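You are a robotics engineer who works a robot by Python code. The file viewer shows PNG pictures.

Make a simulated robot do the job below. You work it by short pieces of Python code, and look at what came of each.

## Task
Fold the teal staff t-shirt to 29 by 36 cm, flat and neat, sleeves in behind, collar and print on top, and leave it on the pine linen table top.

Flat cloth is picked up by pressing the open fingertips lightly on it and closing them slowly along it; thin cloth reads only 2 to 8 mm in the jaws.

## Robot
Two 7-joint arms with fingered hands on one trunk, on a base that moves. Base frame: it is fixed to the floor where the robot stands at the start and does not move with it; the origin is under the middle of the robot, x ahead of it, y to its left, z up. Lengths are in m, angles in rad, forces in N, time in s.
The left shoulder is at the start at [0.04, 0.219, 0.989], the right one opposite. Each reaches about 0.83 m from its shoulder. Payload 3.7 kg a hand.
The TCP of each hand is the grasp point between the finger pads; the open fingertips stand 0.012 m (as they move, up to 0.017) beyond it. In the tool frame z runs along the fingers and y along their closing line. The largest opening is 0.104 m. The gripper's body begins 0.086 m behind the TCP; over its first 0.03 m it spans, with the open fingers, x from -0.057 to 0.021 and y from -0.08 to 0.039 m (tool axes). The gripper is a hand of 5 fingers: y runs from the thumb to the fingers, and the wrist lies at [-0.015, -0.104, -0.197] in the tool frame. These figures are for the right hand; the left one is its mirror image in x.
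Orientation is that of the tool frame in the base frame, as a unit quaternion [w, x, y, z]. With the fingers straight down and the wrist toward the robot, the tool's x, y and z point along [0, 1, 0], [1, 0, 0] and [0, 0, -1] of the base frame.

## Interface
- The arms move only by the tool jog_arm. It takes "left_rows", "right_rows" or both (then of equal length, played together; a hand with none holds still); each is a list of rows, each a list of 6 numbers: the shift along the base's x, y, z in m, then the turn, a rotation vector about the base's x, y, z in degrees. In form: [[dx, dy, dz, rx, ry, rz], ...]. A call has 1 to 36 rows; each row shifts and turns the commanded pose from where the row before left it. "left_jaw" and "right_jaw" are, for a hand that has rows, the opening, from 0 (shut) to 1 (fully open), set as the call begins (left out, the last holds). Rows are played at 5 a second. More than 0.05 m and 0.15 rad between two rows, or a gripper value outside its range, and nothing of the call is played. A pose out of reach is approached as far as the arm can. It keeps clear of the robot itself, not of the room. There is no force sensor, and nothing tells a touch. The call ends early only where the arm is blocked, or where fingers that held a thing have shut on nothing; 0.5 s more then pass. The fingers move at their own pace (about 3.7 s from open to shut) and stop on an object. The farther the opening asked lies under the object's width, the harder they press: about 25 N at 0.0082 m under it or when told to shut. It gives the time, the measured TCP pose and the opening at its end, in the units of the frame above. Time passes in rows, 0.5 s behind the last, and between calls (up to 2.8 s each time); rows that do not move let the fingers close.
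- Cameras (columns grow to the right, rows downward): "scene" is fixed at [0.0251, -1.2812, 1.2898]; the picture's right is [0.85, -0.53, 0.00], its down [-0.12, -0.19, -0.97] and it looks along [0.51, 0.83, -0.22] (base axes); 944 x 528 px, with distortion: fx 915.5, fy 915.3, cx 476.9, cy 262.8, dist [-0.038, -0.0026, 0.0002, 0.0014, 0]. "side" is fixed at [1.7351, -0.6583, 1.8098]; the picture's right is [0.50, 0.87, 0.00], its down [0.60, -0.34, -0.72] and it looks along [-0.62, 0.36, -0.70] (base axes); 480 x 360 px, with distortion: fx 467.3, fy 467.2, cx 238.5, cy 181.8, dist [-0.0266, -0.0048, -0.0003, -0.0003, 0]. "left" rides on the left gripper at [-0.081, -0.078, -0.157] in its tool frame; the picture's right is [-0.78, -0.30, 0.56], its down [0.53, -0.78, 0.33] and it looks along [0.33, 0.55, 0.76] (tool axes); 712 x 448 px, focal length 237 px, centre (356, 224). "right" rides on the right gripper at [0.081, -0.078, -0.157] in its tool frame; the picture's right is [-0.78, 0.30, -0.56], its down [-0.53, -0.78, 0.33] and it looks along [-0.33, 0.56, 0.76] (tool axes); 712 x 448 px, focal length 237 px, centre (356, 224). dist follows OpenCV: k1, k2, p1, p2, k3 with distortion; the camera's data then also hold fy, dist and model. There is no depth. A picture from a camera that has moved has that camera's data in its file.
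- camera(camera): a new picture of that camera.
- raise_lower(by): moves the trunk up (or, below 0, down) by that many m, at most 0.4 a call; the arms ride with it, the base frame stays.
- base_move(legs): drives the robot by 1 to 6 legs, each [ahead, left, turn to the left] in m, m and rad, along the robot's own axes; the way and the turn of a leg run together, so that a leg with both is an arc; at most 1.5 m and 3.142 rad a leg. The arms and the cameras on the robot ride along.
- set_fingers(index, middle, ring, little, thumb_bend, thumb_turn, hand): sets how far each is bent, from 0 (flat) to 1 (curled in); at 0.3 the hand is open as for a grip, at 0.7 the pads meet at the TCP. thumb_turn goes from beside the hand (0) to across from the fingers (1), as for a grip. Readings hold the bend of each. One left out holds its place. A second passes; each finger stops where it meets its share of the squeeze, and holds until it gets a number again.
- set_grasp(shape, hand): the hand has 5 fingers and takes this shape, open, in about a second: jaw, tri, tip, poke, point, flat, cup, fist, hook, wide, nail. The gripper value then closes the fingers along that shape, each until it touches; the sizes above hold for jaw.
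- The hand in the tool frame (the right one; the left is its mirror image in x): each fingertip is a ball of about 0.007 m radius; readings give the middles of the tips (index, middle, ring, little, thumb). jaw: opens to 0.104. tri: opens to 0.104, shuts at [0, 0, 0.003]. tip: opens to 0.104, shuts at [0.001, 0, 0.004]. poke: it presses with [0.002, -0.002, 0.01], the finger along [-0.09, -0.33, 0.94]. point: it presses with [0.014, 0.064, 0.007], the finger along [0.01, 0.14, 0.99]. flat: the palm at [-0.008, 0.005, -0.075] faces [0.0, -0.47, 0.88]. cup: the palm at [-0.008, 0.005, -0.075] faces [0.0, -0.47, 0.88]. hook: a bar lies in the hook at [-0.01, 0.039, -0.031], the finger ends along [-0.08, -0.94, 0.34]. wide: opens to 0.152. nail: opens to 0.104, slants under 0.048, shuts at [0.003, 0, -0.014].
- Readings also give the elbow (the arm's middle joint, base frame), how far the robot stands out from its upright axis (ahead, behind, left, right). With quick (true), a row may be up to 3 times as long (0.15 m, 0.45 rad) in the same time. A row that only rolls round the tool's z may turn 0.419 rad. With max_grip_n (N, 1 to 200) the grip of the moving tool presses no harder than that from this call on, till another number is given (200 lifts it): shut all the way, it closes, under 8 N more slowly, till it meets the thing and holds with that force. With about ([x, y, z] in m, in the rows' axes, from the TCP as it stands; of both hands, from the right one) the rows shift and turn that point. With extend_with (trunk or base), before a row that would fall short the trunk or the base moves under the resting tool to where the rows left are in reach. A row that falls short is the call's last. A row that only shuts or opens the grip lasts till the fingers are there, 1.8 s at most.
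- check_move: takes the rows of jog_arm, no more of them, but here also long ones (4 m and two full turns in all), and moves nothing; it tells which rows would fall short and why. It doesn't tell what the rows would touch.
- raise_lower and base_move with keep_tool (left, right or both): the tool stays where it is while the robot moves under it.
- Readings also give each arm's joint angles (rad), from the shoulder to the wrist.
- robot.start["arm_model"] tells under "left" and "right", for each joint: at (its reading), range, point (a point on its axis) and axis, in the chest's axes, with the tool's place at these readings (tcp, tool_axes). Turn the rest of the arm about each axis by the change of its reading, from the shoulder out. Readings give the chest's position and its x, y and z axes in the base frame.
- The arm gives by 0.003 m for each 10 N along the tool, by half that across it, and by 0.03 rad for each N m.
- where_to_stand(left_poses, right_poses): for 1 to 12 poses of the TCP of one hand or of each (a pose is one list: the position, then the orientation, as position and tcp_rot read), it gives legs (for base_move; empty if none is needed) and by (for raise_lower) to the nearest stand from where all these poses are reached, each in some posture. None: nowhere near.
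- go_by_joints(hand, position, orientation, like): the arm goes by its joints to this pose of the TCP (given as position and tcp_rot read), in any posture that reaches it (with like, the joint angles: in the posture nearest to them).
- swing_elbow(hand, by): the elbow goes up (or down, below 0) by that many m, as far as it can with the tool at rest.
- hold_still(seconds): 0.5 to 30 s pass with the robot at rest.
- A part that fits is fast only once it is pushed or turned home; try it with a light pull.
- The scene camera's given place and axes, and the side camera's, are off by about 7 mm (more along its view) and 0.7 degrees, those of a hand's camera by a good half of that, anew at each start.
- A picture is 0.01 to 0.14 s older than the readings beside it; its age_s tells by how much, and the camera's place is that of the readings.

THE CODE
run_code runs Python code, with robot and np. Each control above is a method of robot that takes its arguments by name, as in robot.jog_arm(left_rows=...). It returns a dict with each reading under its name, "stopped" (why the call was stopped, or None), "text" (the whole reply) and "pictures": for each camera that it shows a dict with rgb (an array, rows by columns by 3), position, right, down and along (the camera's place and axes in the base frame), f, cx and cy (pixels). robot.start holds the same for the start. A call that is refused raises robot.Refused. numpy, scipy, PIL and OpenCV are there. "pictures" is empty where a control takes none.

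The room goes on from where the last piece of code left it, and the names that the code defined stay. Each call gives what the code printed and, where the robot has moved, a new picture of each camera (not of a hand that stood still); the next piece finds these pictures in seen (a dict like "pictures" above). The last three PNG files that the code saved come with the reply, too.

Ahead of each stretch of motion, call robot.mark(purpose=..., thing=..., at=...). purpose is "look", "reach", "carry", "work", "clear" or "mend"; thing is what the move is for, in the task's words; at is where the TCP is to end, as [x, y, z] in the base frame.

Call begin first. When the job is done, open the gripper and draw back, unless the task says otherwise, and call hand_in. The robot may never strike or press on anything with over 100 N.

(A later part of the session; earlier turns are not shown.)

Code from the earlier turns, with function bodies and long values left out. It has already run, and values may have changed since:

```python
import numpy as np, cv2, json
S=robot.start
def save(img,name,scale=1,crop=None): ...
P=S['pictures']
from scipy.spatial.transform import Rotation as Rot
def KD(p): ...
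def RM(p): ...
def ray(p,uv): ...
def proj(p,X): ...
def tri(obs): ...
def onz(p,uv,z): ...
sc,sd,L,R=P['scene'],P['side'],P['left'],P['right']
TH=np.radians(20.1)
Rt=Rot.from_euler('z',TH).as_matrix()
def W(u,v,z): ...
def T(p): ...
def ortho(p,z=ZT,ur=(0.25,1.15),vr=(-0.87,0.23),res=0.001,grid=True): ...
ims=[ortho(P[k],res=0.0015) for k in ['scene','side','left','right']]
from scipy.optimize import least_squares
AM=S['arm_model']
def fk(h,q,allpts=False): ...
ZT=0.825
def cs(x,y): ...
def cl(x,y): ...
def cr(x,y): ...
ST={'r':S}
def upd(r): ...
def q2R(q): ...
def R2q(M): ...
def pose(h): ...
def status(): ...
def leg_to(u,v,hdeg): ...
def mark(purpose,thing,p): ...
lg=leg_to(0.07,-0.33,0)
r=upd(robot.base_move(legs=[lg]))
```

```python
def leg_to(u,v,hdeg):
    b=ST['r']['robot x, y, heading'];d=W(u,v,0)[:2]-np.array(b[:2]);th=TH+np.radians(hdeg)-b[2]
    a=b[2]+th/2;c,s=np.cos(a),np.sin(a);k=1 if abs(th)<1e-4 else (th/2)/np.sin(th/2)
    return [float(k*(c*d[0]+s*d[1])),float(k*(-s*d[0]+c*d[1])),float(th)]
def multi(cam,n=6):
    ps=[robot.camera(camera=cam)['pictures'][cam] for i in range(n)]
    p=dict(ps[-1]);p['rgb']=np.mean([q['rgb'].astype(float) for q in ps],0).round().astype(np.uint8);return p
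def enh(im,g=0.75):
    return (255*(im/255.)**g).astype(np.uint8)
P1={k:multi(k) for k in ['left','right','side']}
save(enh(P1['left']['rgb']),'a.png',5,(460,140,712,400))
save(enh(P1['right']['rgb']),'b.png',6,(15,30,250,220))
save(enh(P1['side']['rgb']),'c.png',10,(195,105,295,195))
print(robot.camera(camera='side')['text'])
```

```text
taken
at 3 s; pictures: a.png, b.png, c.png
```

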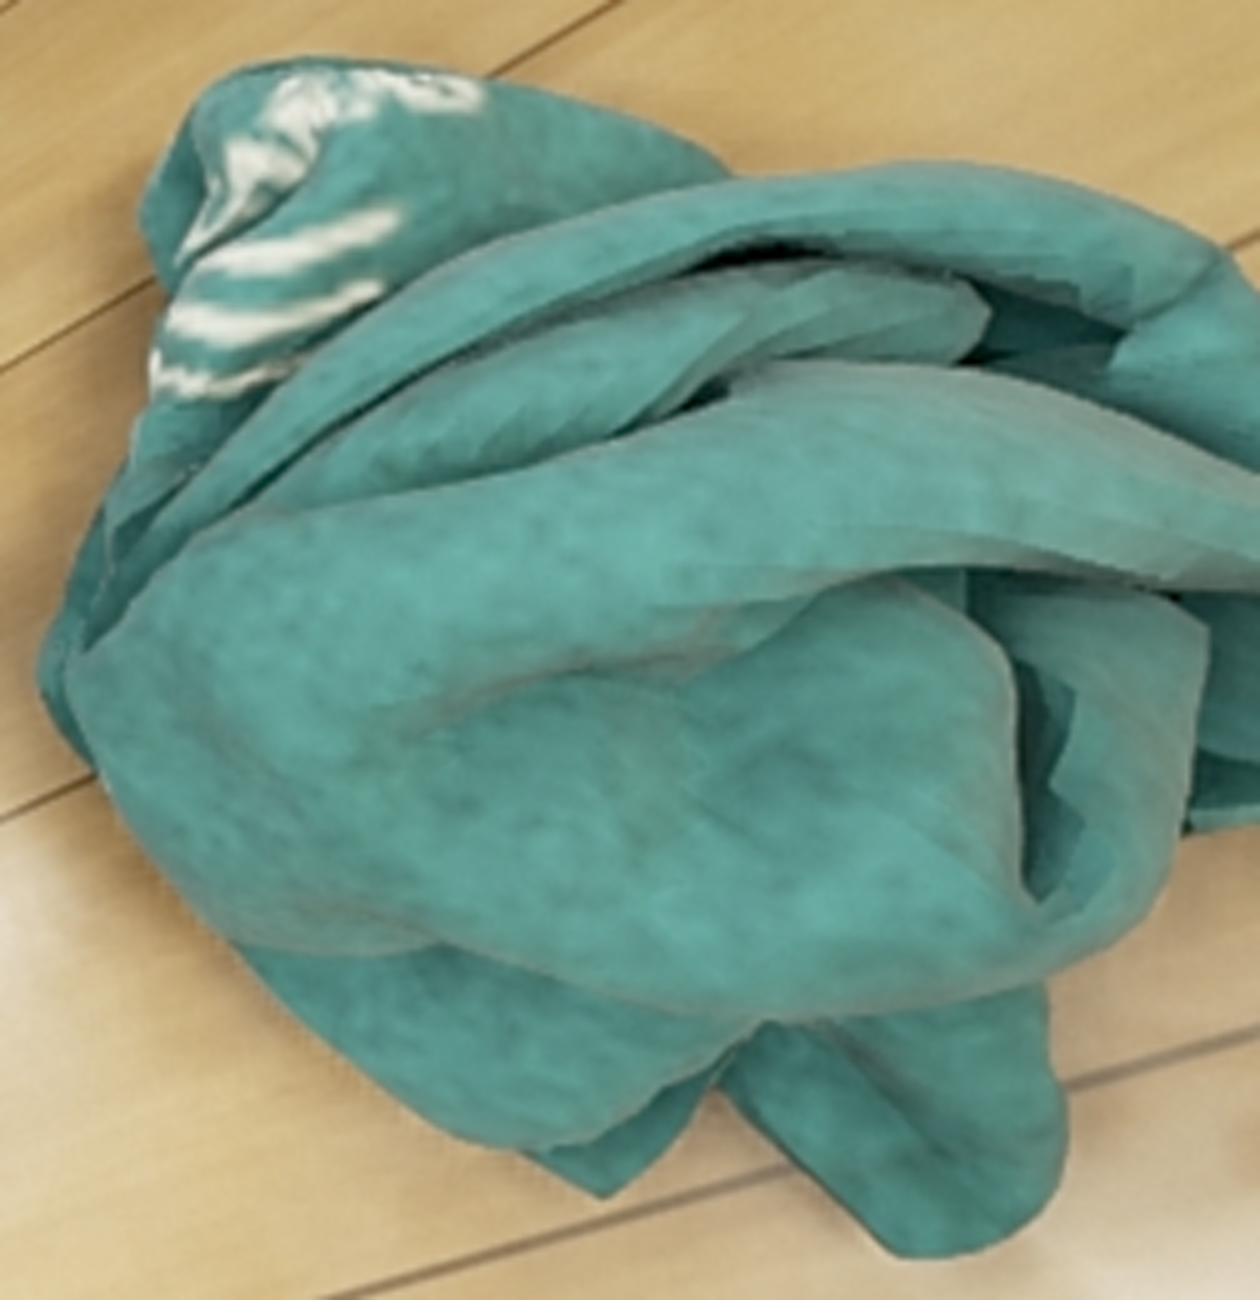

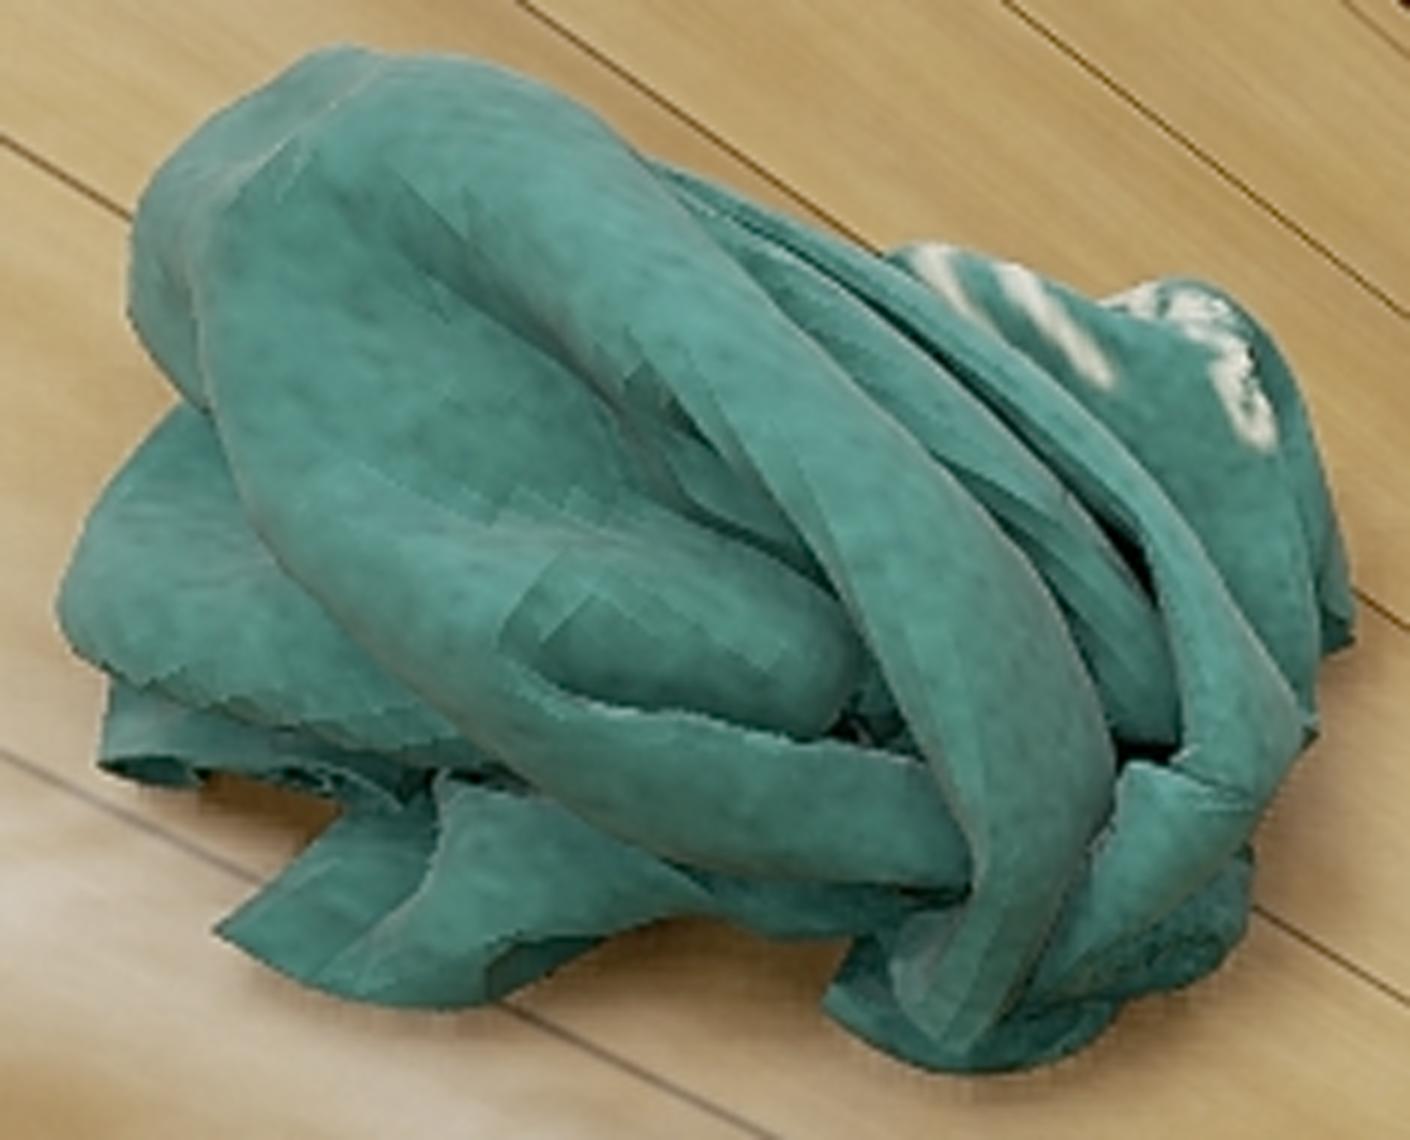

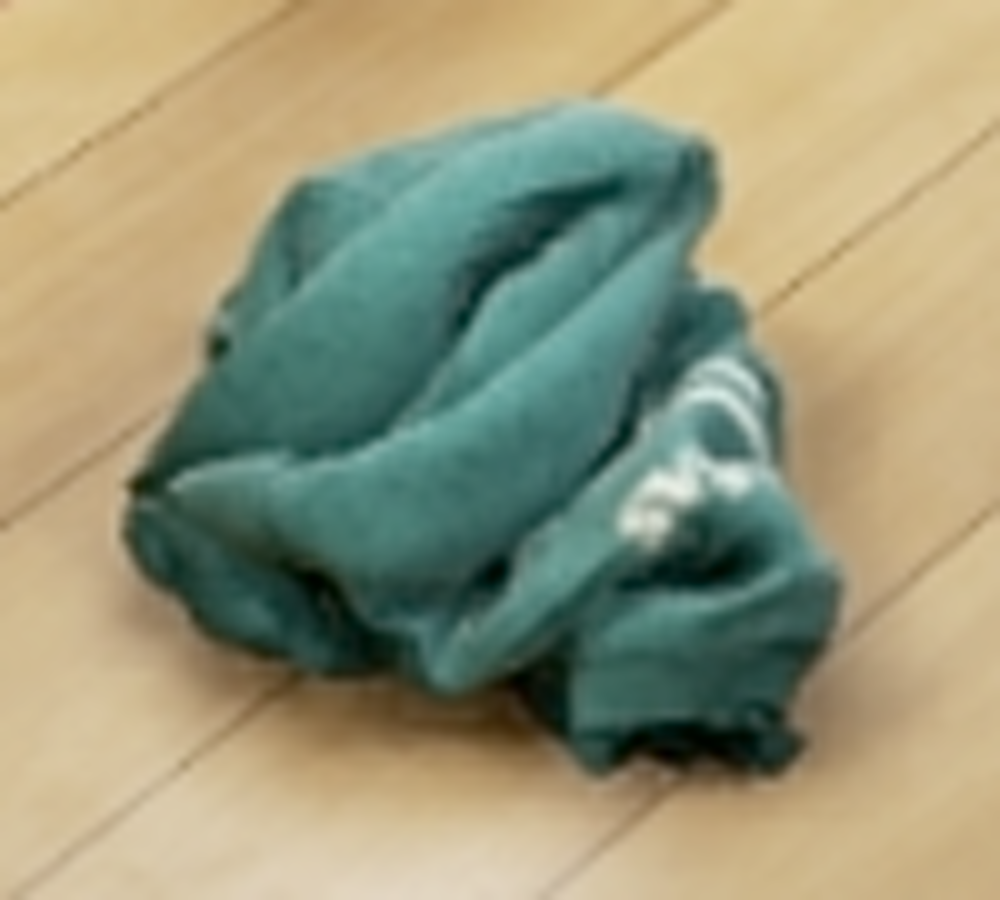

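```python
sd1,L1,R1=P1['side'],P1['left'],P1['right']
for uv in [(254,182),(275,180)]: print(T(onz(sd1,uv,0.828)))
X,e=tri([(sd1,(254,182)),(sc,(542,337)),(R1,(240.8,136.7))]);print(T(X),e)
X,e=tri([(sd1,(258.5,158)),(R1,(15+1265/6,30+440/6)),(L1,(460+480/5,140+95/5)),(sc,(370+757/5,245+255/5))]);print('text end',T(X),e)
X,e=tri([(R1,(15+1110/6,30+385/6)),(L1,(460+398/5,140+218/5))]);print('stripe end',T(X),e)
for uv in [(278,163),(253,167),(265,172)]: print([T(onz(sd1,uv,z)) for z in (0.85,0.87,0.89)])
def ori(yaw=0,pitch=0,roll=0):
    # table-frame tool orientation: fingers down, wrist to robot; pitch>0 tilts the fingers forward; roll about closing line; yaw about z
    M=np.array([[0,1,0],[1,0,0],[0,0,-1.]]).T
    return (Rot.from_euler('z',yaw,degrees=True)*Rot.from_euler('y',-pitch,degrees=True)*Rot.from_euler('x',roll,degrees=True)).as_matrix()@M
def rows_for(h,wps,start=None,step=0.04,astep=7.5,counts=None):
    p,M=start if start is not None else pose(h)
    rows=[]
    for i,(p1,M1) in enumerate(wps):
        p1=np.array(p1,float);M1=M if M1 is None else M1
        rv=Rot.from_matrix(M1@M.T).as_rotvec(degrees=True);d=p1-p
        n=counts[i] if counts else max(1,int(np.ceil(max(np.linalg.norm(d)/step,np.linalg.norm(rv)/astep)-1e-6)))
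        rows+=[[float(x) for x in np.r_[Rt@d/n,Rt@rv/n]]]*n
        p,M=p1,M1
    return rows
for yaw in (-60,-90):
    rw=rows_for('left',[((0.79,-0.35,0.97),ori(yaw)),((0.79,-0.35,0.84),None)])
    print(robot.check_move(left_rows=rw)['text'])
```

```text
[ 0.7843 -0.41    0.828 ]
[ 0.8274 -0.362   0.828 ]
[ 0.7814 -0.4035  0.8277] [0.0048, 0.0045, 0.0046]
text end [ 0.7702 -0.3661  0.8919] [0.0059, 0.0013, 0.0065, 0.0072]
stripe end [ 0.7541 -0.3312  0.8886] [0.0005, 0.0005]
[array([ 0.8017, -0.3146,  0.85  ]), array([ 0.8143, -0.3334,  0.87  ]), array([ 0.8269, -0.3521,  0.89  ])]
[array([ 0.7544, -0.3786,  0.85  ]), array([ 0.768, -0.396,  0.87 ]), array([ 0.7815, -0.4135,  0.89  ])]
[array([ 0.7962, -0.3727,  0.85  ]), array([ 0.8089, -0.3902,  0.87  ]), array([ 0.8215, -0.4078,  0.89  ])]
left hand would fall short: row 9 (row 9: the arm is stretched; short by 0.019 m and 0.087 rad; another posture of the arm reaches the last pose; with extend_with the robot looks for a place from which the rows are in reach)
left fingertips at the last pose, as now bent (base frame): [[0.901, -0.098, 0.838], [0.912, -0.086, 0.837], [0.924, -0.074, 0.841], [0.931, -0.06, 0.86], [0.815, -0.019, 0.839]]
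left hand would fall short: row 10, 11, 12, 13 (row 10: the arm is stretched; short by 0.007 m and 0.052 rad; no clear posture reaches the last pose from here; it does with the base 0.1 m ahead and 0.0 to the left; it does with the tool turned by [0.175, -0.489, 0.0] rad about the base axes; with extend_with the robot looks for a place from which the rows are in reach)
left fingertips at the last pose, as now bent (base frame): [[0.874, -0.113, 0.838], [0.89, -0.108, 0.837], [0.907, -0.104, 0.841], [0.92, -0.096, 0.86], [0.84, -0.001, 0.839]]
at 3 s; pictures: scene, side
```

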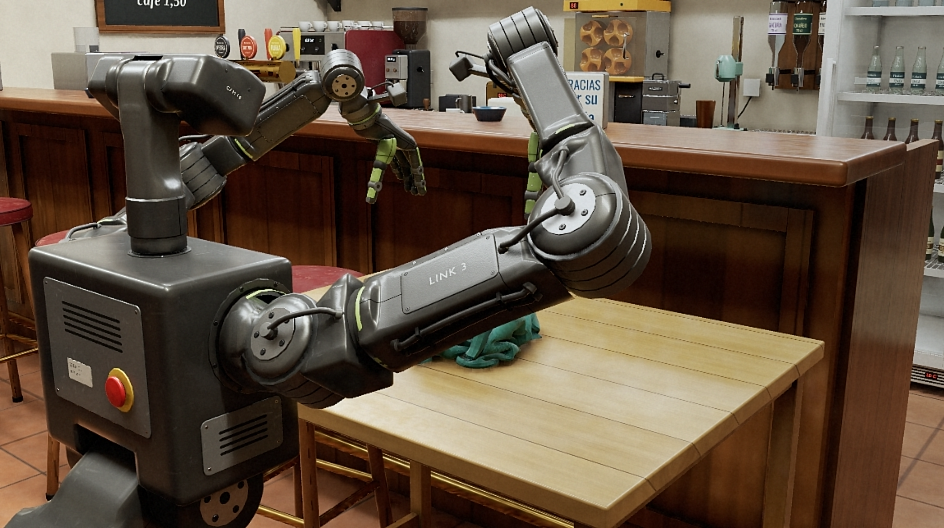

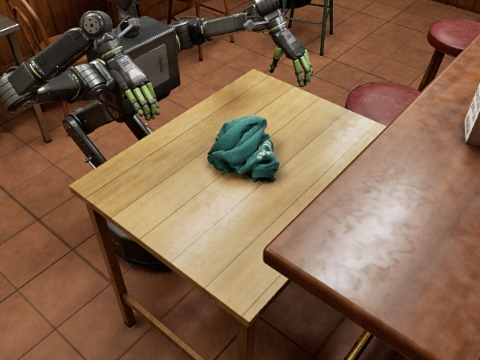

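```python
LAST={}
def jog(Lr=None,Rr=None,lj=None,rj=None,**kw):
    n=max(len(Lr or []),len(Rr or []));a={}
    if Lr is not None: a['left_rows']=list(Lr)+[[0.]*6]*(n-len(Lr))
    if Rr is not None: a['right_rows']=list(Rr)+[[0.]*6]*(n-len(Rr))
    if lj is not None: a['left_jaw']=lj
    if rj is not None: a['right_jaw']=rj
    r=upd(robot.jog_arm(**a,**kw));LAST.update(r['pictures']);return r
def chk(Lr=None,Rr=None):
    n=max(len(Lr or []),len(Rr or []));a={}
    if Lr is not None: a['left_rows']=list(Lr)+[[0.]*6]*(n-len(Lr))
    if Rr is not None: a['right_rows']=list(Rr)+[[0.]*6]*(n-len(Rr))
    t=robot.check_move(**a)['text'];t='\n'.join(l for l in t.split('\n') if 'fingertips at the last' not in l);print(n,'rows:',t);return 'fall short' not in t
Z=[[0.]*6]
rw=rows_for('right',[((0.795,-0.385,0.96),ori(40))])
if chk(Rr=rw+rows_for('right',[((0.797,-0.378,0.842),None)],start=(np.array((0.795,-0.385,0.96)),ori(40)))):
    mark('reach','teal staff t-shirt',(0.797,-0.378,0.842))
    r=jog(Rr=rw);status()
    save(enh(multi('right')['rgb']),'a.png',2.5)
```

```text
13 rows: right hand would fall short: row 9, 10 (row 9: joint 7 at its end (1 is at the shoulder); short by 0.027 m and 0.052 rad; another posture of the arm reaches the last pose; with extend_with the robot looks for a place from which the rows are in reach)
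at 3 s; pictures: scene, side
```

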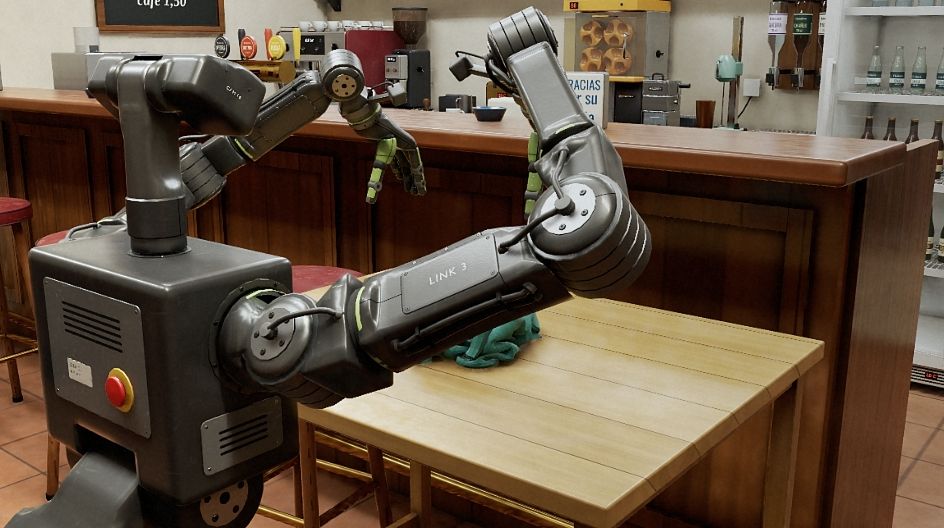

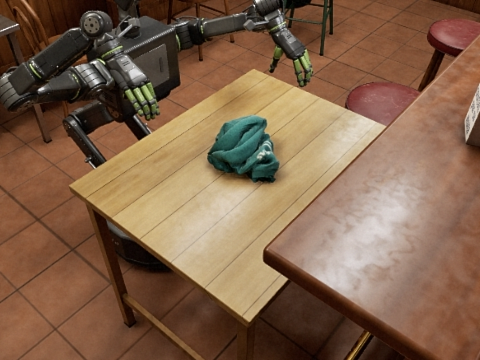

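```python
def chest(base=None,zc=None):
    r=ST['r']
    if base is None:
        c=Rt.T@np.array(r['chest position']);A=Rt.T@np.array(r['chest axes']).T
    else:
        c=np.array([base[0],base[1],r['chest position'][2]]);A=Rot.from_euler('z',base[2],degrees=True).as_matrix()
    if zc is not None: c=np.array([c[0],c[1],zc])
    return c,A
def ik(h,p,M,q0,base=None,zc=None,w=0.01):
    c,A=chest(base,zc);pc=A.T@(np.array(p)-c);Mc=A.T@M
    rg=np.array(AM[h]['range']);q0=np.clip(q0,rg[:,0]+.03,rg[:,1]-.03)
    def f(q):
        pos,Ax=fk(h,q);U,_,Vt=np.linalg.svd(Ax)
        return np.r_[pos-pc,0.3*Rot.from_matrix((U@Vt)@Mc.T).as_rotvec(),w*(q-q0)]
    s=least_squares(f,q0,bounds=(rg[:,0]+.02,rg[:,1]-.02),xtol=1e-5,ftol=1e-6)
    pos,Ax,pts=fk(h,s.x,True)
    return s.x,float(np.linalg.norm(s.fun[:6])),c+A@pts[3]
qR=np.array(ST['r']['right_joint angles']);qL=np.array(ST['r']['left_joint angles'])
qRf=qR.copy();qRf[4]+=np.pi;qRf[5]*=-1;qRf[6]+=np.pi
tests=[((0.797,-0.378,0.842),ori(40),None),((0.797,-0.378,0.842),ori(20),None),((0.797,-0.378,0.96),ori(20,15),None),((0.6,-0.45,1.7),ori(30,70),1.23),((0.6,-0.45,1.3),ori(0,0,90),1.23),((0.6,-0.45,1.3),ori(0,0,-90),1.23),((0.55,-0.55,0.83),ori(90),1.15),((0.55,-0.55,0.83),ori(-90),1.15),((0.85,-0.65,0.83),ori(0,15),1.1),((0.45,-0.65,0.83),ori(0,0),1.15)]
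for p,M,zc in tests:
    for q0 in (qR,qRf):
        q,e,el=ik('right',p,M,q0,zc=zc);print(p,M[:,2].round(1),M[:,1].round(1),q.round(2),round(e,3),el.round(2))
```

```text
(0.797, -0.378, 0.842) [ 0.  0. -1.] [0.8 0.6 0. ] [ 1.71  0.4  -1.67  1.16 -1.57  0.92 -2.98] 0.031 [ 0.47 -0.63  1.03]
(0.797, -0.378, 0.842) [ 0.  0. -1.] [0.8 0.6 0. ] [ 1.69  0.33 -1.64  0.95  1.73 -0.97 -0.09] 0.002 [ 0.48 -0.61  1.02]
(0.797, -0.378, 0.842) [ 0.  0. -1.] [0.9 0.3 0. ] [ 1.77  0.33 -1.78  1.08 -1.62  0.94 -2.66] 0.001 [ 0.47 -0.61  1.05]
(0.797, -0.378, 0.842) [ 0.  0. -1.] [0.9 0.3 0. ] [ 1.77  0.33 -1.78  1.08  1.52 -0.94  0.48] 0.001 [ 0.47 -0.61  1.05]
(0.797, -0.378, 0.96) [ 0.2  0.1 -1. ] [0.9 0.3 0.3] [ 1.94  0.44 -1.74  1.28 -1.75  0.87 -2.5 ] 0.001 [ 0.45 -0.65  1.09]
(0.797, -0.378, 0.96) [ 0.2  0.1 -1. ] [0.9 0.3 0.3] [ 1.94  0.44 -1.74  1.28  1.4  -0.87  0.64] 0.001 [ 0.45 -0.65  1.09]
(0.6, -0.45, 1.7) [ 0.8  0.5 -0.3] [0.3 0.2 0.9] [ 2.52  0.72 -1.38  1.33 -1.65  0.71 -2.62] 0.001 [ 0.31 -0.72  1.44]
(0.6, -0.45, 1.7) [ 0.8  0.5 -0.3] [0.3 0.2 0.9] [ 2.52  0.72 -1.38  1.33  1.49 -0.71  0.52] 0.001 [ 0.31 -0.72  1.44]
(0.6, -0.45, 1.3) [ 0.  1. -0.] [1. 0. 0.] [ 1.66  1.32 -1.47  2.05 -0.62  0.24 -2.4 ] 0.002 [ 0.27 -0.83  1.24]
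(0.6, -0.45, 1.3) [ 0.  1. -0.] [1. 0. 0.] [ 1.66  1.32 -1.47  2.05  2.52 -0.24  0.74] 0.002 [ 0.27 -0.83  1.24]
(0.6, -0.45, 1.3) [ 0. -1. -0.] [1. 0. 0.] [ 2.44 -0.1  -2.24  1.7  -1.86  1.99 -2.49] 0.001 [ 0.38 -0.48  1.46]
(0.6, -0.45, 1.3) [ 0. -1. -0.] [1. 0. 0.] [ 2.44 -0.1  -2.24  1.7   1.29 -1.99  0.65] 0.001 [ 0.38 -0.48  1.46]
(0.55, -0.55, 0.83) [ 0.  0. -1.] [0. 1. 0.] [ 1.87  0.89 -2.55  2.09 -2.25  0.23 -2.98] 0.123 [ 0.38 -0.77  1.2 ]
(0.55, -0.55, 0.83) [ 0.  0. -1.] [0. 1. 0.] [ 1.39  1.11 -1.72  1.71  2.07 -0.96 -1.23] 0.002 [ 0.33 -0.8   1.12]
(0.55, -0.55, 0.83) [ 0.  0. -1.] [ 0. -1.  0.] [ 1.62  0.61 -2.05  1.88 -1.85  1.75 -0.27] 0.001 [ 0.44 -0.69  1.16]
(0.55, -0.55, 0.83) [ 0.  0. -1.] [ 0. -1.  0.] [ 1.62  0.61 -2.05  1.88  1.3  -1.75  2.87] 0.001 [ 0.44 -0.69  1.16]
(0.85, -0.65, 0.83) [ 0.3  0.  -1. ] [1.  0.  0.3] [ 1.52  0.71 -1.88  1.   -1.95  0.43 -2.48] 0.001 [ 0.42 -0.72  1.08]
(0.85, -0.65, 0.83) [ 0.3  0.  -1. ] [1.  0.  0.3] [ 1.52  0.71 -1.88  1.    1.2  -0.43  0.66] 0.001 [ 0.42 -0.72  1.08]
(0.45, -0.65, 0.83) [ 0.  0. -1.] [1. 0. 0.] [ 2.06  1.81 -2.55  2.41 -2.55  0.89 -2.19] 0.002 [ 0.12 -0.84  1.11]
(0.45, -0.65, 0.83) [ 0.  0. -1.] [1. 0. 0.] [ 2.06  1.81 -2.55  2.41  0.59 -0.89  0.95] 0.002 [ 0.12 -0.84  1.11]
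at 3 s; pictures: none, as the robot has not moved
```

```python
rw=rows_for('right',[((0.803,-0.385,0.95),ori(22,5))])
if chk(Rr=rw+rows_for('right',[((0.805,-0.38,0.842),None)],start=(np.array((0.803,-0.385,0.95)),ori(22,5)))):
    mark('reach','teal staff t-shirt',(0.805,-0.38,0.842))
    r=jog(Rr=rw,rj=0.85);status()
    save(enh(multi('right')['rgb']),'a.png',2.5)
```

```text
13 rows: every row is in reach
left [ 0.703 -0.151  1.046] z [-0.01  0.   -1.  ] y [ 1.    0.01 -0.01] w 0.1037 q [1.892, 0.513, -1.203, 1.358, 1.246, -1.71, 0.777] elb [0.44 0.05 1.09]
right [ 0.803 -0.383  0.95 ] z [ 0.08  0.03 -1.  ] y [0.92 0.37 0.09] w 0.0878 q [1.908, 0.339, -1.688, 1.031, -1.539, 1.033, -2.782] elb [ 0.46 -0.61  1.09]
t 5.3 base [ 0.1327 -0.3095] 0.1 chest [ 0.1325 -0.3074  0.988 ] [-0.226, 0.246]
at 5 s; pictures: scene, right, side, a.png
```

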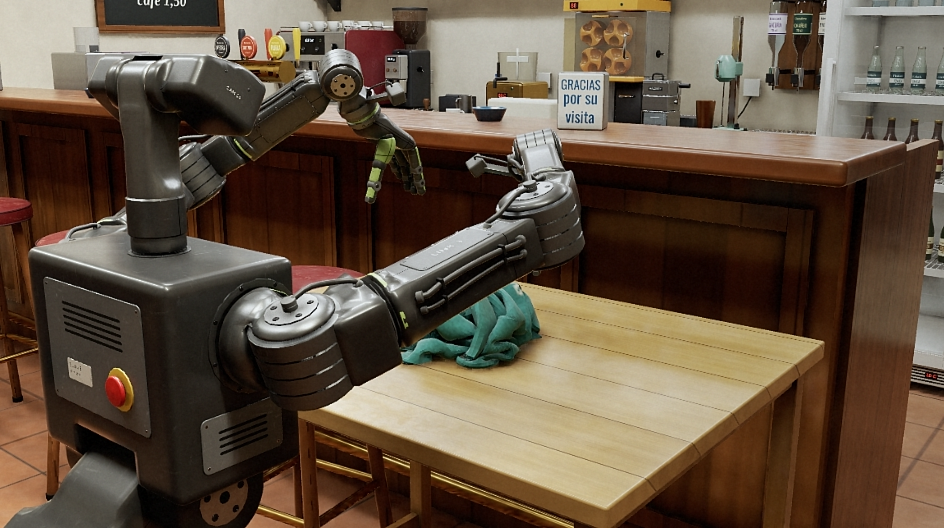

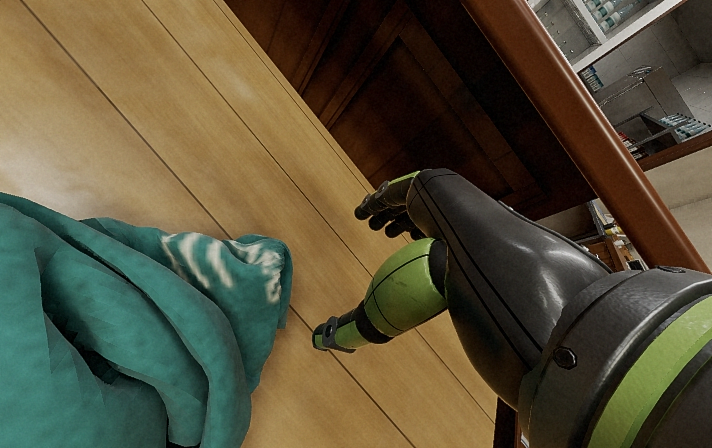

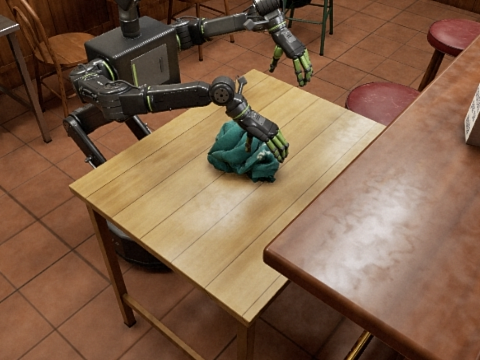

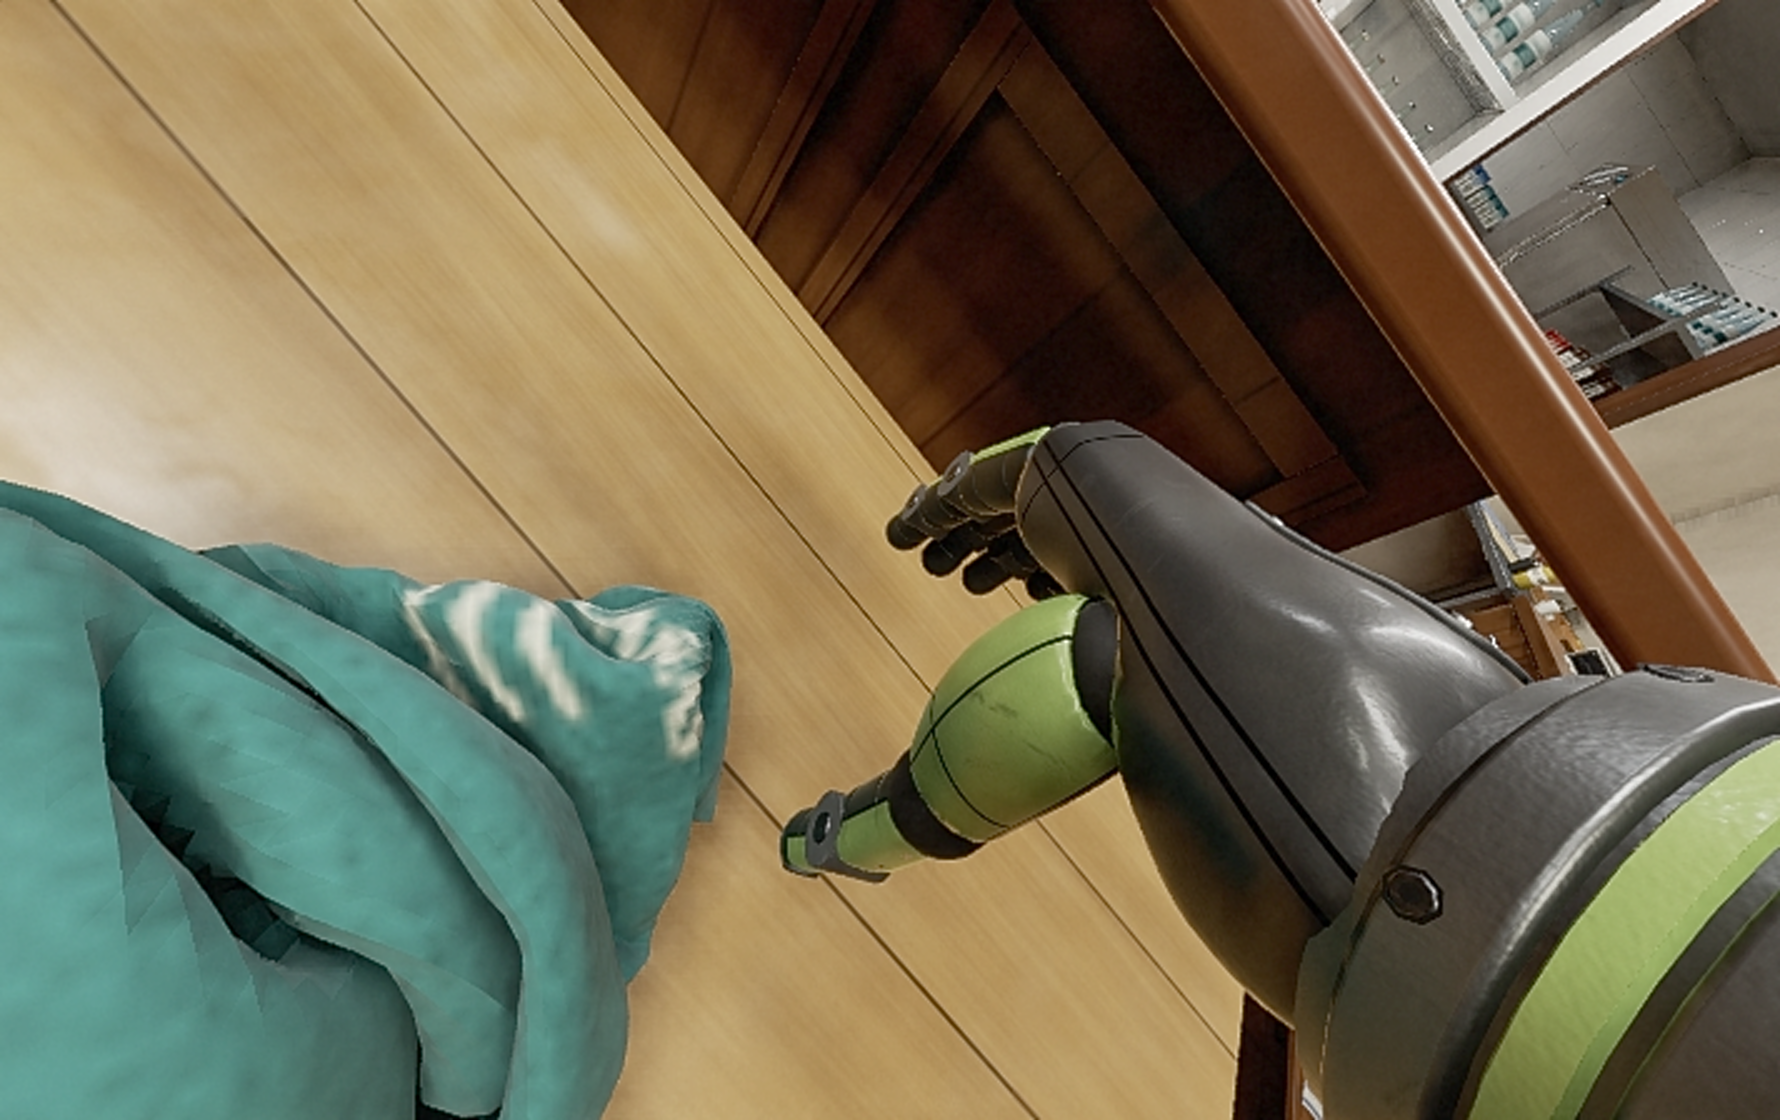

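```python
from scipy.ndimage import gaussian_filter1d,median_filter
R2=multi('right')
def lines(p,z,us=(0.443,0.565,0.685,0.805,0.927,1.048),tol=0.02):
    ur=(0.38,1.07);vr=(-0.75,0.1);res=0.0005
    im=ortho(p,z,ur,vr,res,False).astype(float);g=im.mean(2)
    wood=(im[...,0]>im[...,2]+25)&(im[...,0]>im[...,1]+5)&(g>90)
    out=[]
    for k,u0 in enumerate(us):
        r0=int((ur[1]-u0)/res);t=int(tol/res)
        for c in range(0,g.shape[1]-40,40):
            a,b=max(r0-t,0),r0+t
            if wood[a:b,c:c+40].mean()<0.93: continue
            pr=g[a:b,c:c+40].mean(1);d=gaussian_filter1d(pr,8)-gaussian_filter1d(pr,1.5)
            i=d.argmax()
            if d[i]>5 and 3<i<len(d)-4:
                X=W(ur[1]-(a+i)*res,vr[1]-(c+20)*res,z);out.append((k,proj(p,X)[0]))
    return out
OBS=[('left',L,lines(L,ZT)),('right',R,lines(R,ZT)),('left',L1,lines(L1,ZT)),('right',R1,lines(R1,ZT)),('right',R2,lines(R2,ZT)),('side',sd,lines(sd,ZT)),('scene',sc,lines(sc,ZT+0.005))]
print([len(o[2]) for o in OBS])
def adj(p,x):
    q=dict(p);Mx=Rot.from_rotvec(x[:3]).as_matrix()@RM(p);q['right'],q['down'],q['along']=Mx;q['position']=np.array(p['position'])+RM(p).T@x[3:6];return q
cams=['left','right','side','scene']
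def res_(x):
    z,u0,du,sl=x[:4];rr=[]
    for nm,p,ls in OBS:
        q=adj(p,x[4+6*cams.index(nm):10+6*cams.index(nm)])
        for k,uv in ls:
            o,d=ray(q,uv);X=Rt.T@(o+d*(z-o[2])/d[2]);rr.append((X[0]-u0-du*k-sl*(X[1]+0.33))/0.003)
    sg=np.r_[[0.005]*3,[0.004]*3,[0.005]*3,[0.004]*3,[0.008]*3,[0.005]*3,[0.008]*3,[0.005]*3]
    return np.r_[rr,x[4:]/sg]
s=least_squares(res_,np.r_[ZT,0.443,0.12,0,np.zeros(24)],loss='soft_l1');print(s.x[:4],s.x[4:].reshape(4,6).round(4),np.std(s.fun[:-24])*3)
print(np.sqrt(np.diag(np.linalg.inv(s.jac.T@s.jac)))[:4])
```

```text
[97, 120, 70, 74, 38, 173, 146]
[ 0.8221323   0.43831086  0.11932269 -0.00707516] [[-0.0045 -0.0089 -0.0036  0.0097 -0.0012 -0.0058]
 [-0.0022  0.0047 -0.0028  0.0016  0.0038  0.0082]
 [ 0.0001  0.0042  0.0042 -0.0008  0.0006  0.0015]
 [ 0.0105 -0.0007  0.0047  0.0029 -0.0057  0.0029]] 0.4176199880340904
[0.00542473 0.00382388 0.00057661 0.00255628]
at 5 s; pictures: none, as the robot has not moved
```

```python
ZT=0.822
mark('reach','teal staff t-shirt',(0.803,-0.376,0.843))
r=jog(Rr=rows_for('right',[((0.803,-0.376,0.843),ori(22,3))],step=0.03));status()
r=jog(Rr=Z*2,rj=0.0);status()
```

```text
left [ 0.704 -0.151  1.046] z [-0.01  0.   -1.  ] y [ 1.    0.01 -0.01] w 0.1037 q [1.892, 0.513, -1.203, 1.356, 1.246, -1.71, 0.777] elb [0.44 0.05 1.09]
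right [ 0.802 -0.376  0.845] z [ 0.05  0.02 -1.  ] y [0.93 0.38 0.05] w 0.0878 q [1.78, 0.347, -1.796, 1.115, -1.625, 0.878, -2.674] elb [ 0.47 -0.62  1.05]
t 7.3 base [ 0.1328 -0.3094] 0.1 chest [ 0.1327 -0.3071  0.988 ] [-0.226, 0.246]
left [ 0.704 -0.151  1.046] z [-0.01  0.   -1.  ] y [ 1.    0.01 -0.01] w 0.1037 q [1.892, 0.513, -1.203, 1.356, 1.246, -1.71, 0.777] elb [0.44 0.05 1.09]
right [ 0.802 -0.376  0.845] z [ 0.05  0.02 -1.  ] y [0.93 0.38 0.05] w 0.0 q [1.78, 0.347, -1.796, 1.115, -1.625, 0.88, -2.674] elb [ 0.47 -0.62  1.05]
t 11.6 base [ 0.1328 -0.3094] 0.1 chest [ 0.1327 -0.3071  0.988 ] [-0.226, 0.246]
at 12 s; pictures: scene, right, side
```

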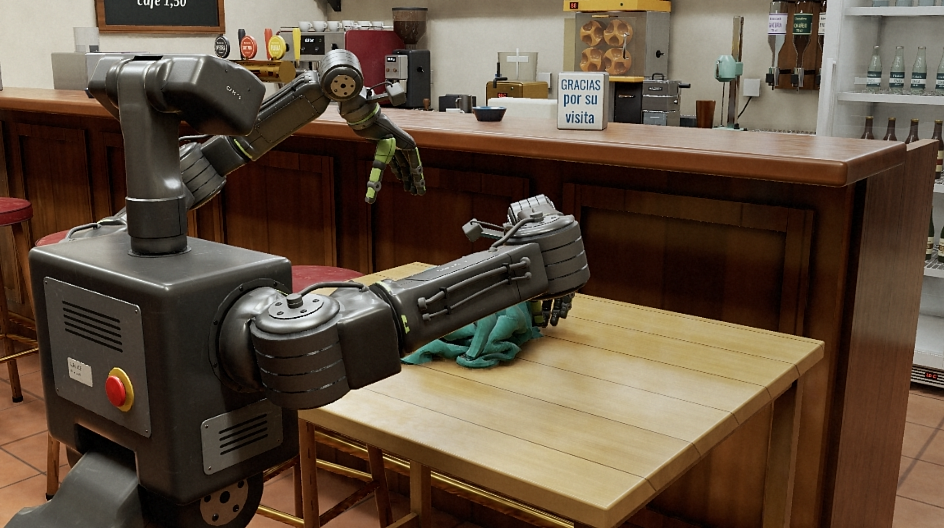

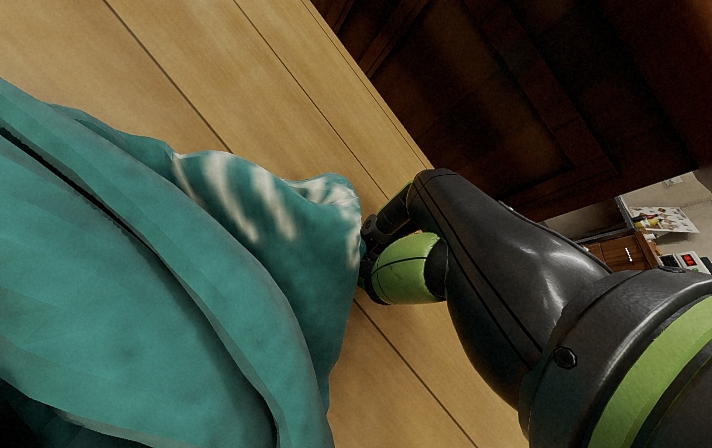

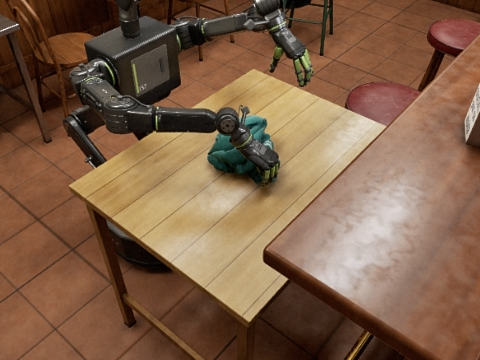

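```python
print(ST['r']['text'])
a=multi('right');b=multi('side');c=multi('scene');d=multi('left')
save(enh(a['rgb'],0.6),'a.png',5,(280,150,470,340))
save(np.hstack([cv2.resize(enh(b['rgb'])[135:195,235:295],(700,700),interpolation=cv2.INTER_CUBIC),cv2.resize(enh(c['rgb'])[270:370,490:590],(700,700),interpolation=cv2.INTER_CUBIC)]),'b.png')
save(enh(d['rgb'],0.6),'c.png',4,(440,60,712,300))
```

```text
t: 11.6
left_position: [0.7127, 0.1001, 1.0456]
left_tcp_rot: [-0.002, 0.569, 0.823, -0.002]
left_grip_width: 0.1037
left_shape: jaw
left_bend: [0.3, 0.3, 0.3, 0.3, 0.3, 0.97]
left_fingertips: [[-0.0053, 0.0576, 0.0026], [0.0105, 0.0584, 0.0049], [0.0286, 0.0602, 0.001], [0.0436, 0.0573, -0.0192], [-0.0002, -0.0595, 0.0024]]
left_joint angles: [1.892, 0.513, -1.203, 1.356, 1.246, -1.71, 0.777]
left_elbow: [0.394, 0.199, 1.0858]
right_position: [0.8824, -0.0772, 0.8448]
right_tcp_rot: [0.011, 0.405, 0.914, 0.023]
right_grip_width: 0.0
right_shape: jaw
right_bend: [0.72, 0.7, 0.72, 0.72, 0.7, 1.0]
right_fingertips: [[0.0057, -0.0025, 0.0035], [-0.0096, 0.0028, 0.0043], [-0.0276, -0.0012, 0.0007], [-0.0426, 0.0024, -0.0125], [-0.0031, 0.0002, 0.0019]]
right_joint angles: [1.78, 0.347, -1.796, 1.115, -1.625, 0.88, -2.674]
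right_elbow: [0.6531, -0.417, 1.0481]
right joints allow a turn about the tool's z of: [1.396, -0.175]
trunk travel left (down, up): [-0.226, 0.246]
robot x, y, heading: [0.231, -0.2449, 0.353]
stands out: [0.72, 0.43, 0.44, 0.38]
chest position: [0.2302, -0.2428, 0.988]
chest axes: [[0.9388, 0.3444, -0.0026], [-0.3444, 0.9388, -0.0003], [0.0023, 0.0012, 1.0]]
at 12 s; pictures: a.png, b.png, c.png
```

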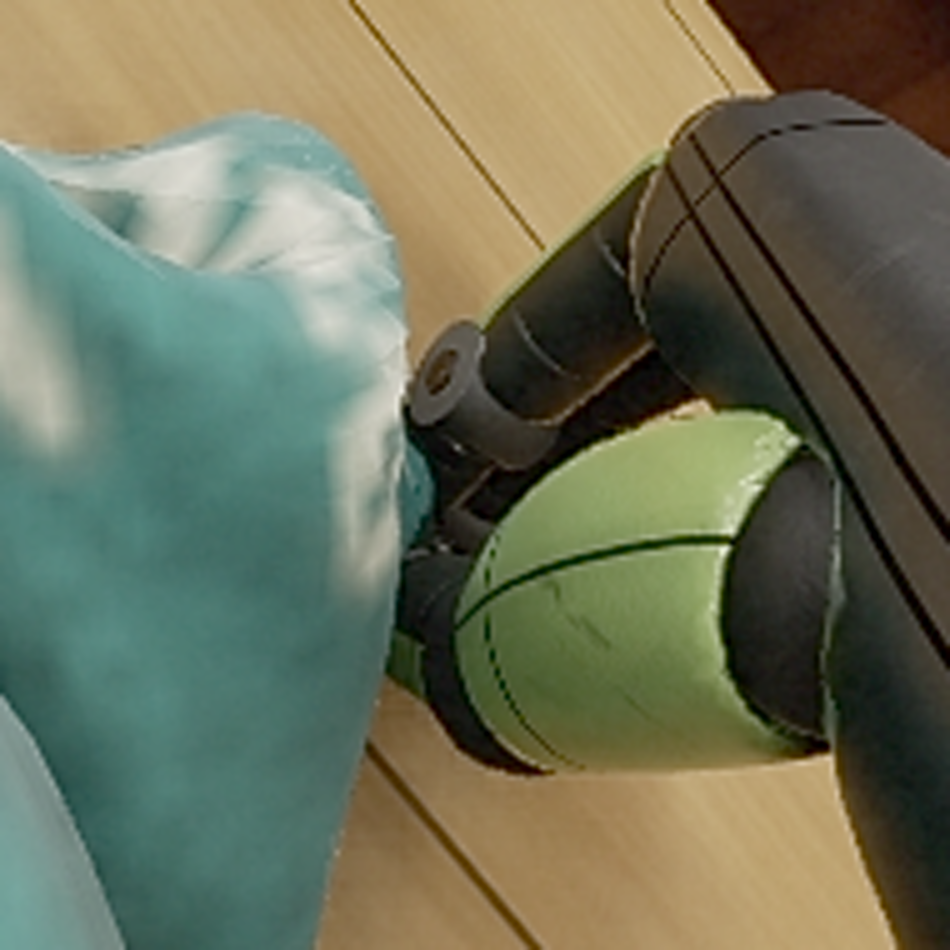

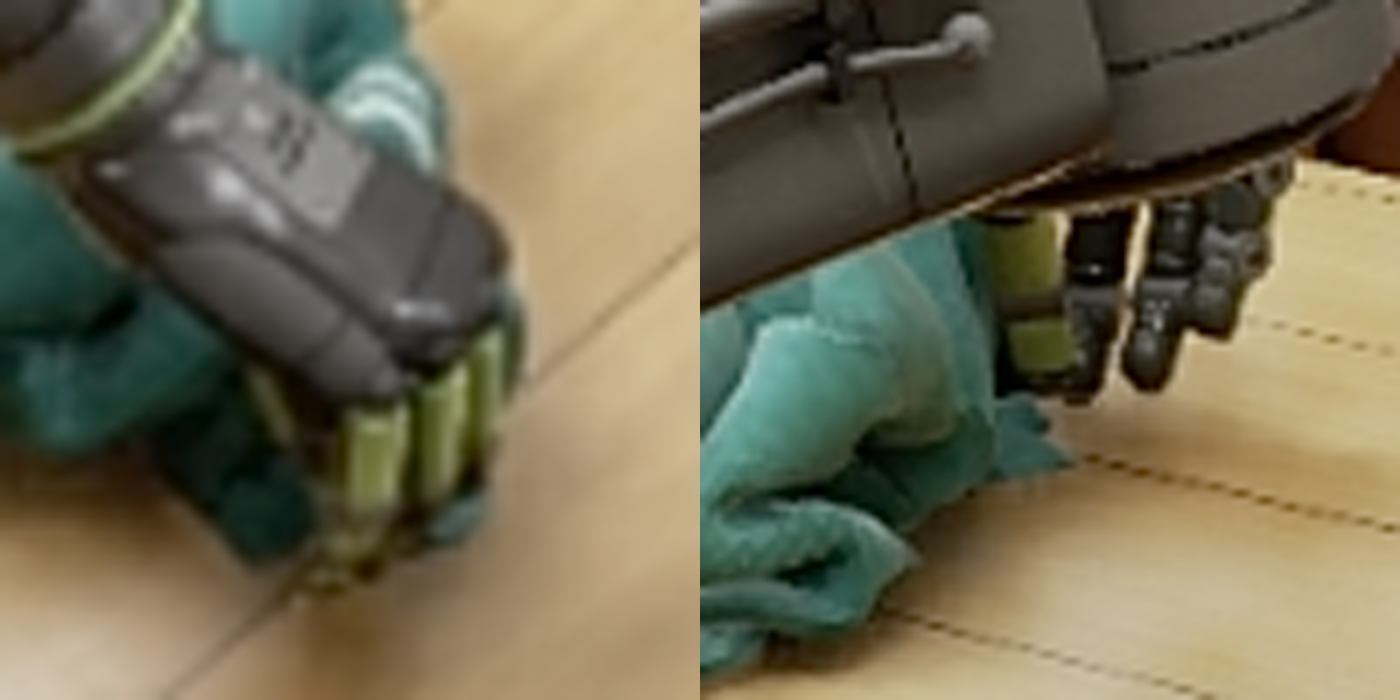

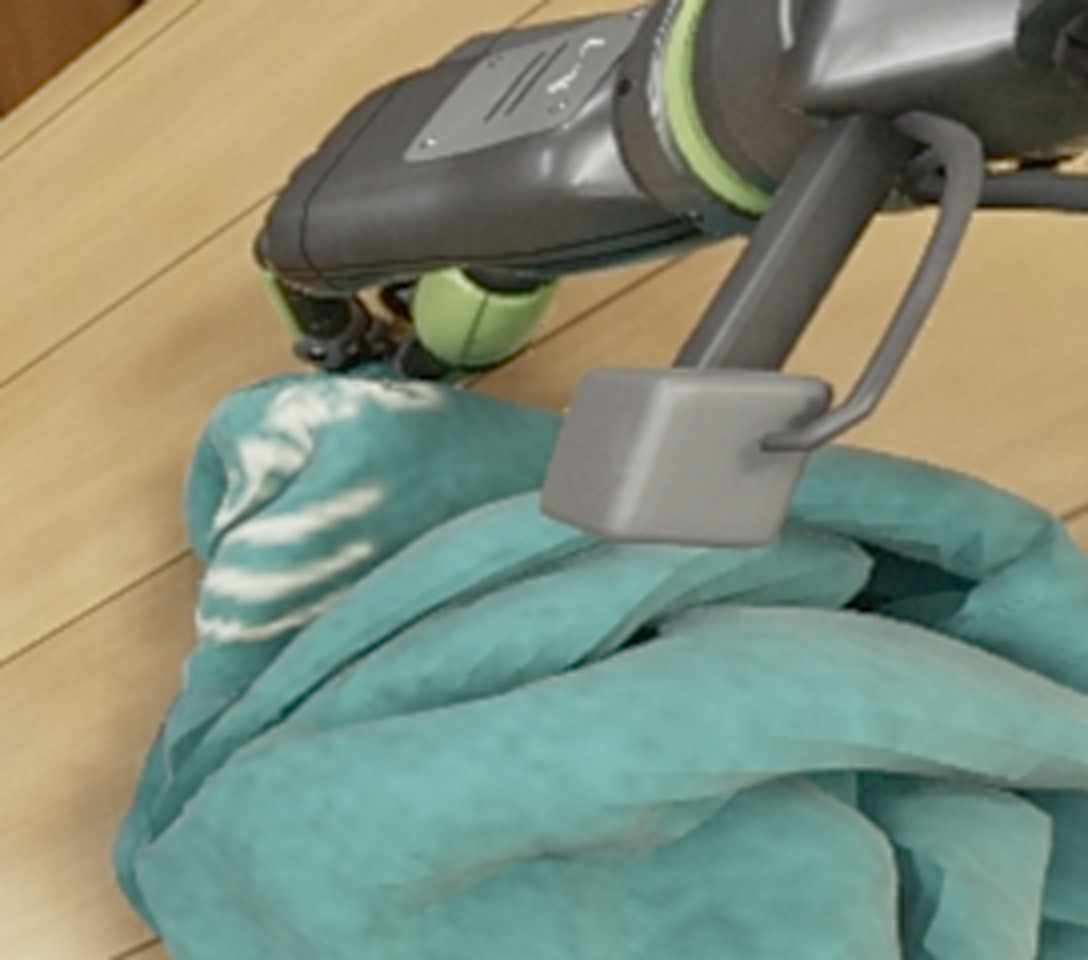

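```python
def tips(h):
    r=ST['r'];return np.array(r[h+'_position'])+np.array(r[h+'_fingertips'])@q2R(r[h+'_tcp_rot']).T
def overlay(p,pts,crop,s,g=0.75):
    x0,y0,x1,y1=crop;im=cv2.resize(enh(p['rgb'],g)[y0:y1,x0:x1],None,fx=s,fy=s,interpolation=cv2.INTER_CUBIC)
    for i,uv in enumerate(proj(p,pts)):
        q=(int((uv[0]-x0+.5)*s),int((uv[1]-y0+.5)*s));cv2.circle(im,q,4,(255,0,0),-1);cv2.putText(im,str(i),(q[0]+5,q[1]),0,0.6,(255,255,0),2)
    return im
tp=tips('right');print([T(x) for x in tp])
pts=np.vstack([tp,W(0.783,-0.407,0.825),W(0.827,-0.362,0.825),W(0.8,-0.35,0.85)])
save(np.hstack([overlay(b,pts,(235,135,295,195),700/60),overlay(c,pts,(490,270,590,370),7)]),'b.png')
save(np.hstack([overlay(a,pts,(280,150,470,340),4),overlay(d,pts,(450,60,640,250),4)]),'a.png')
```

```text
[array([ 0.7978, -0.3713,  0.8412]), array([ 0.8085, -0.3835,  0.8407]), array([ 0.8114, -0.4018,  0.8441]), array([ 0.8198, -0.4145,  0.8575]), array([ 0.8036, -0.3785,  0.8429])]
at 12 s; pictures: b.png, a.png
```

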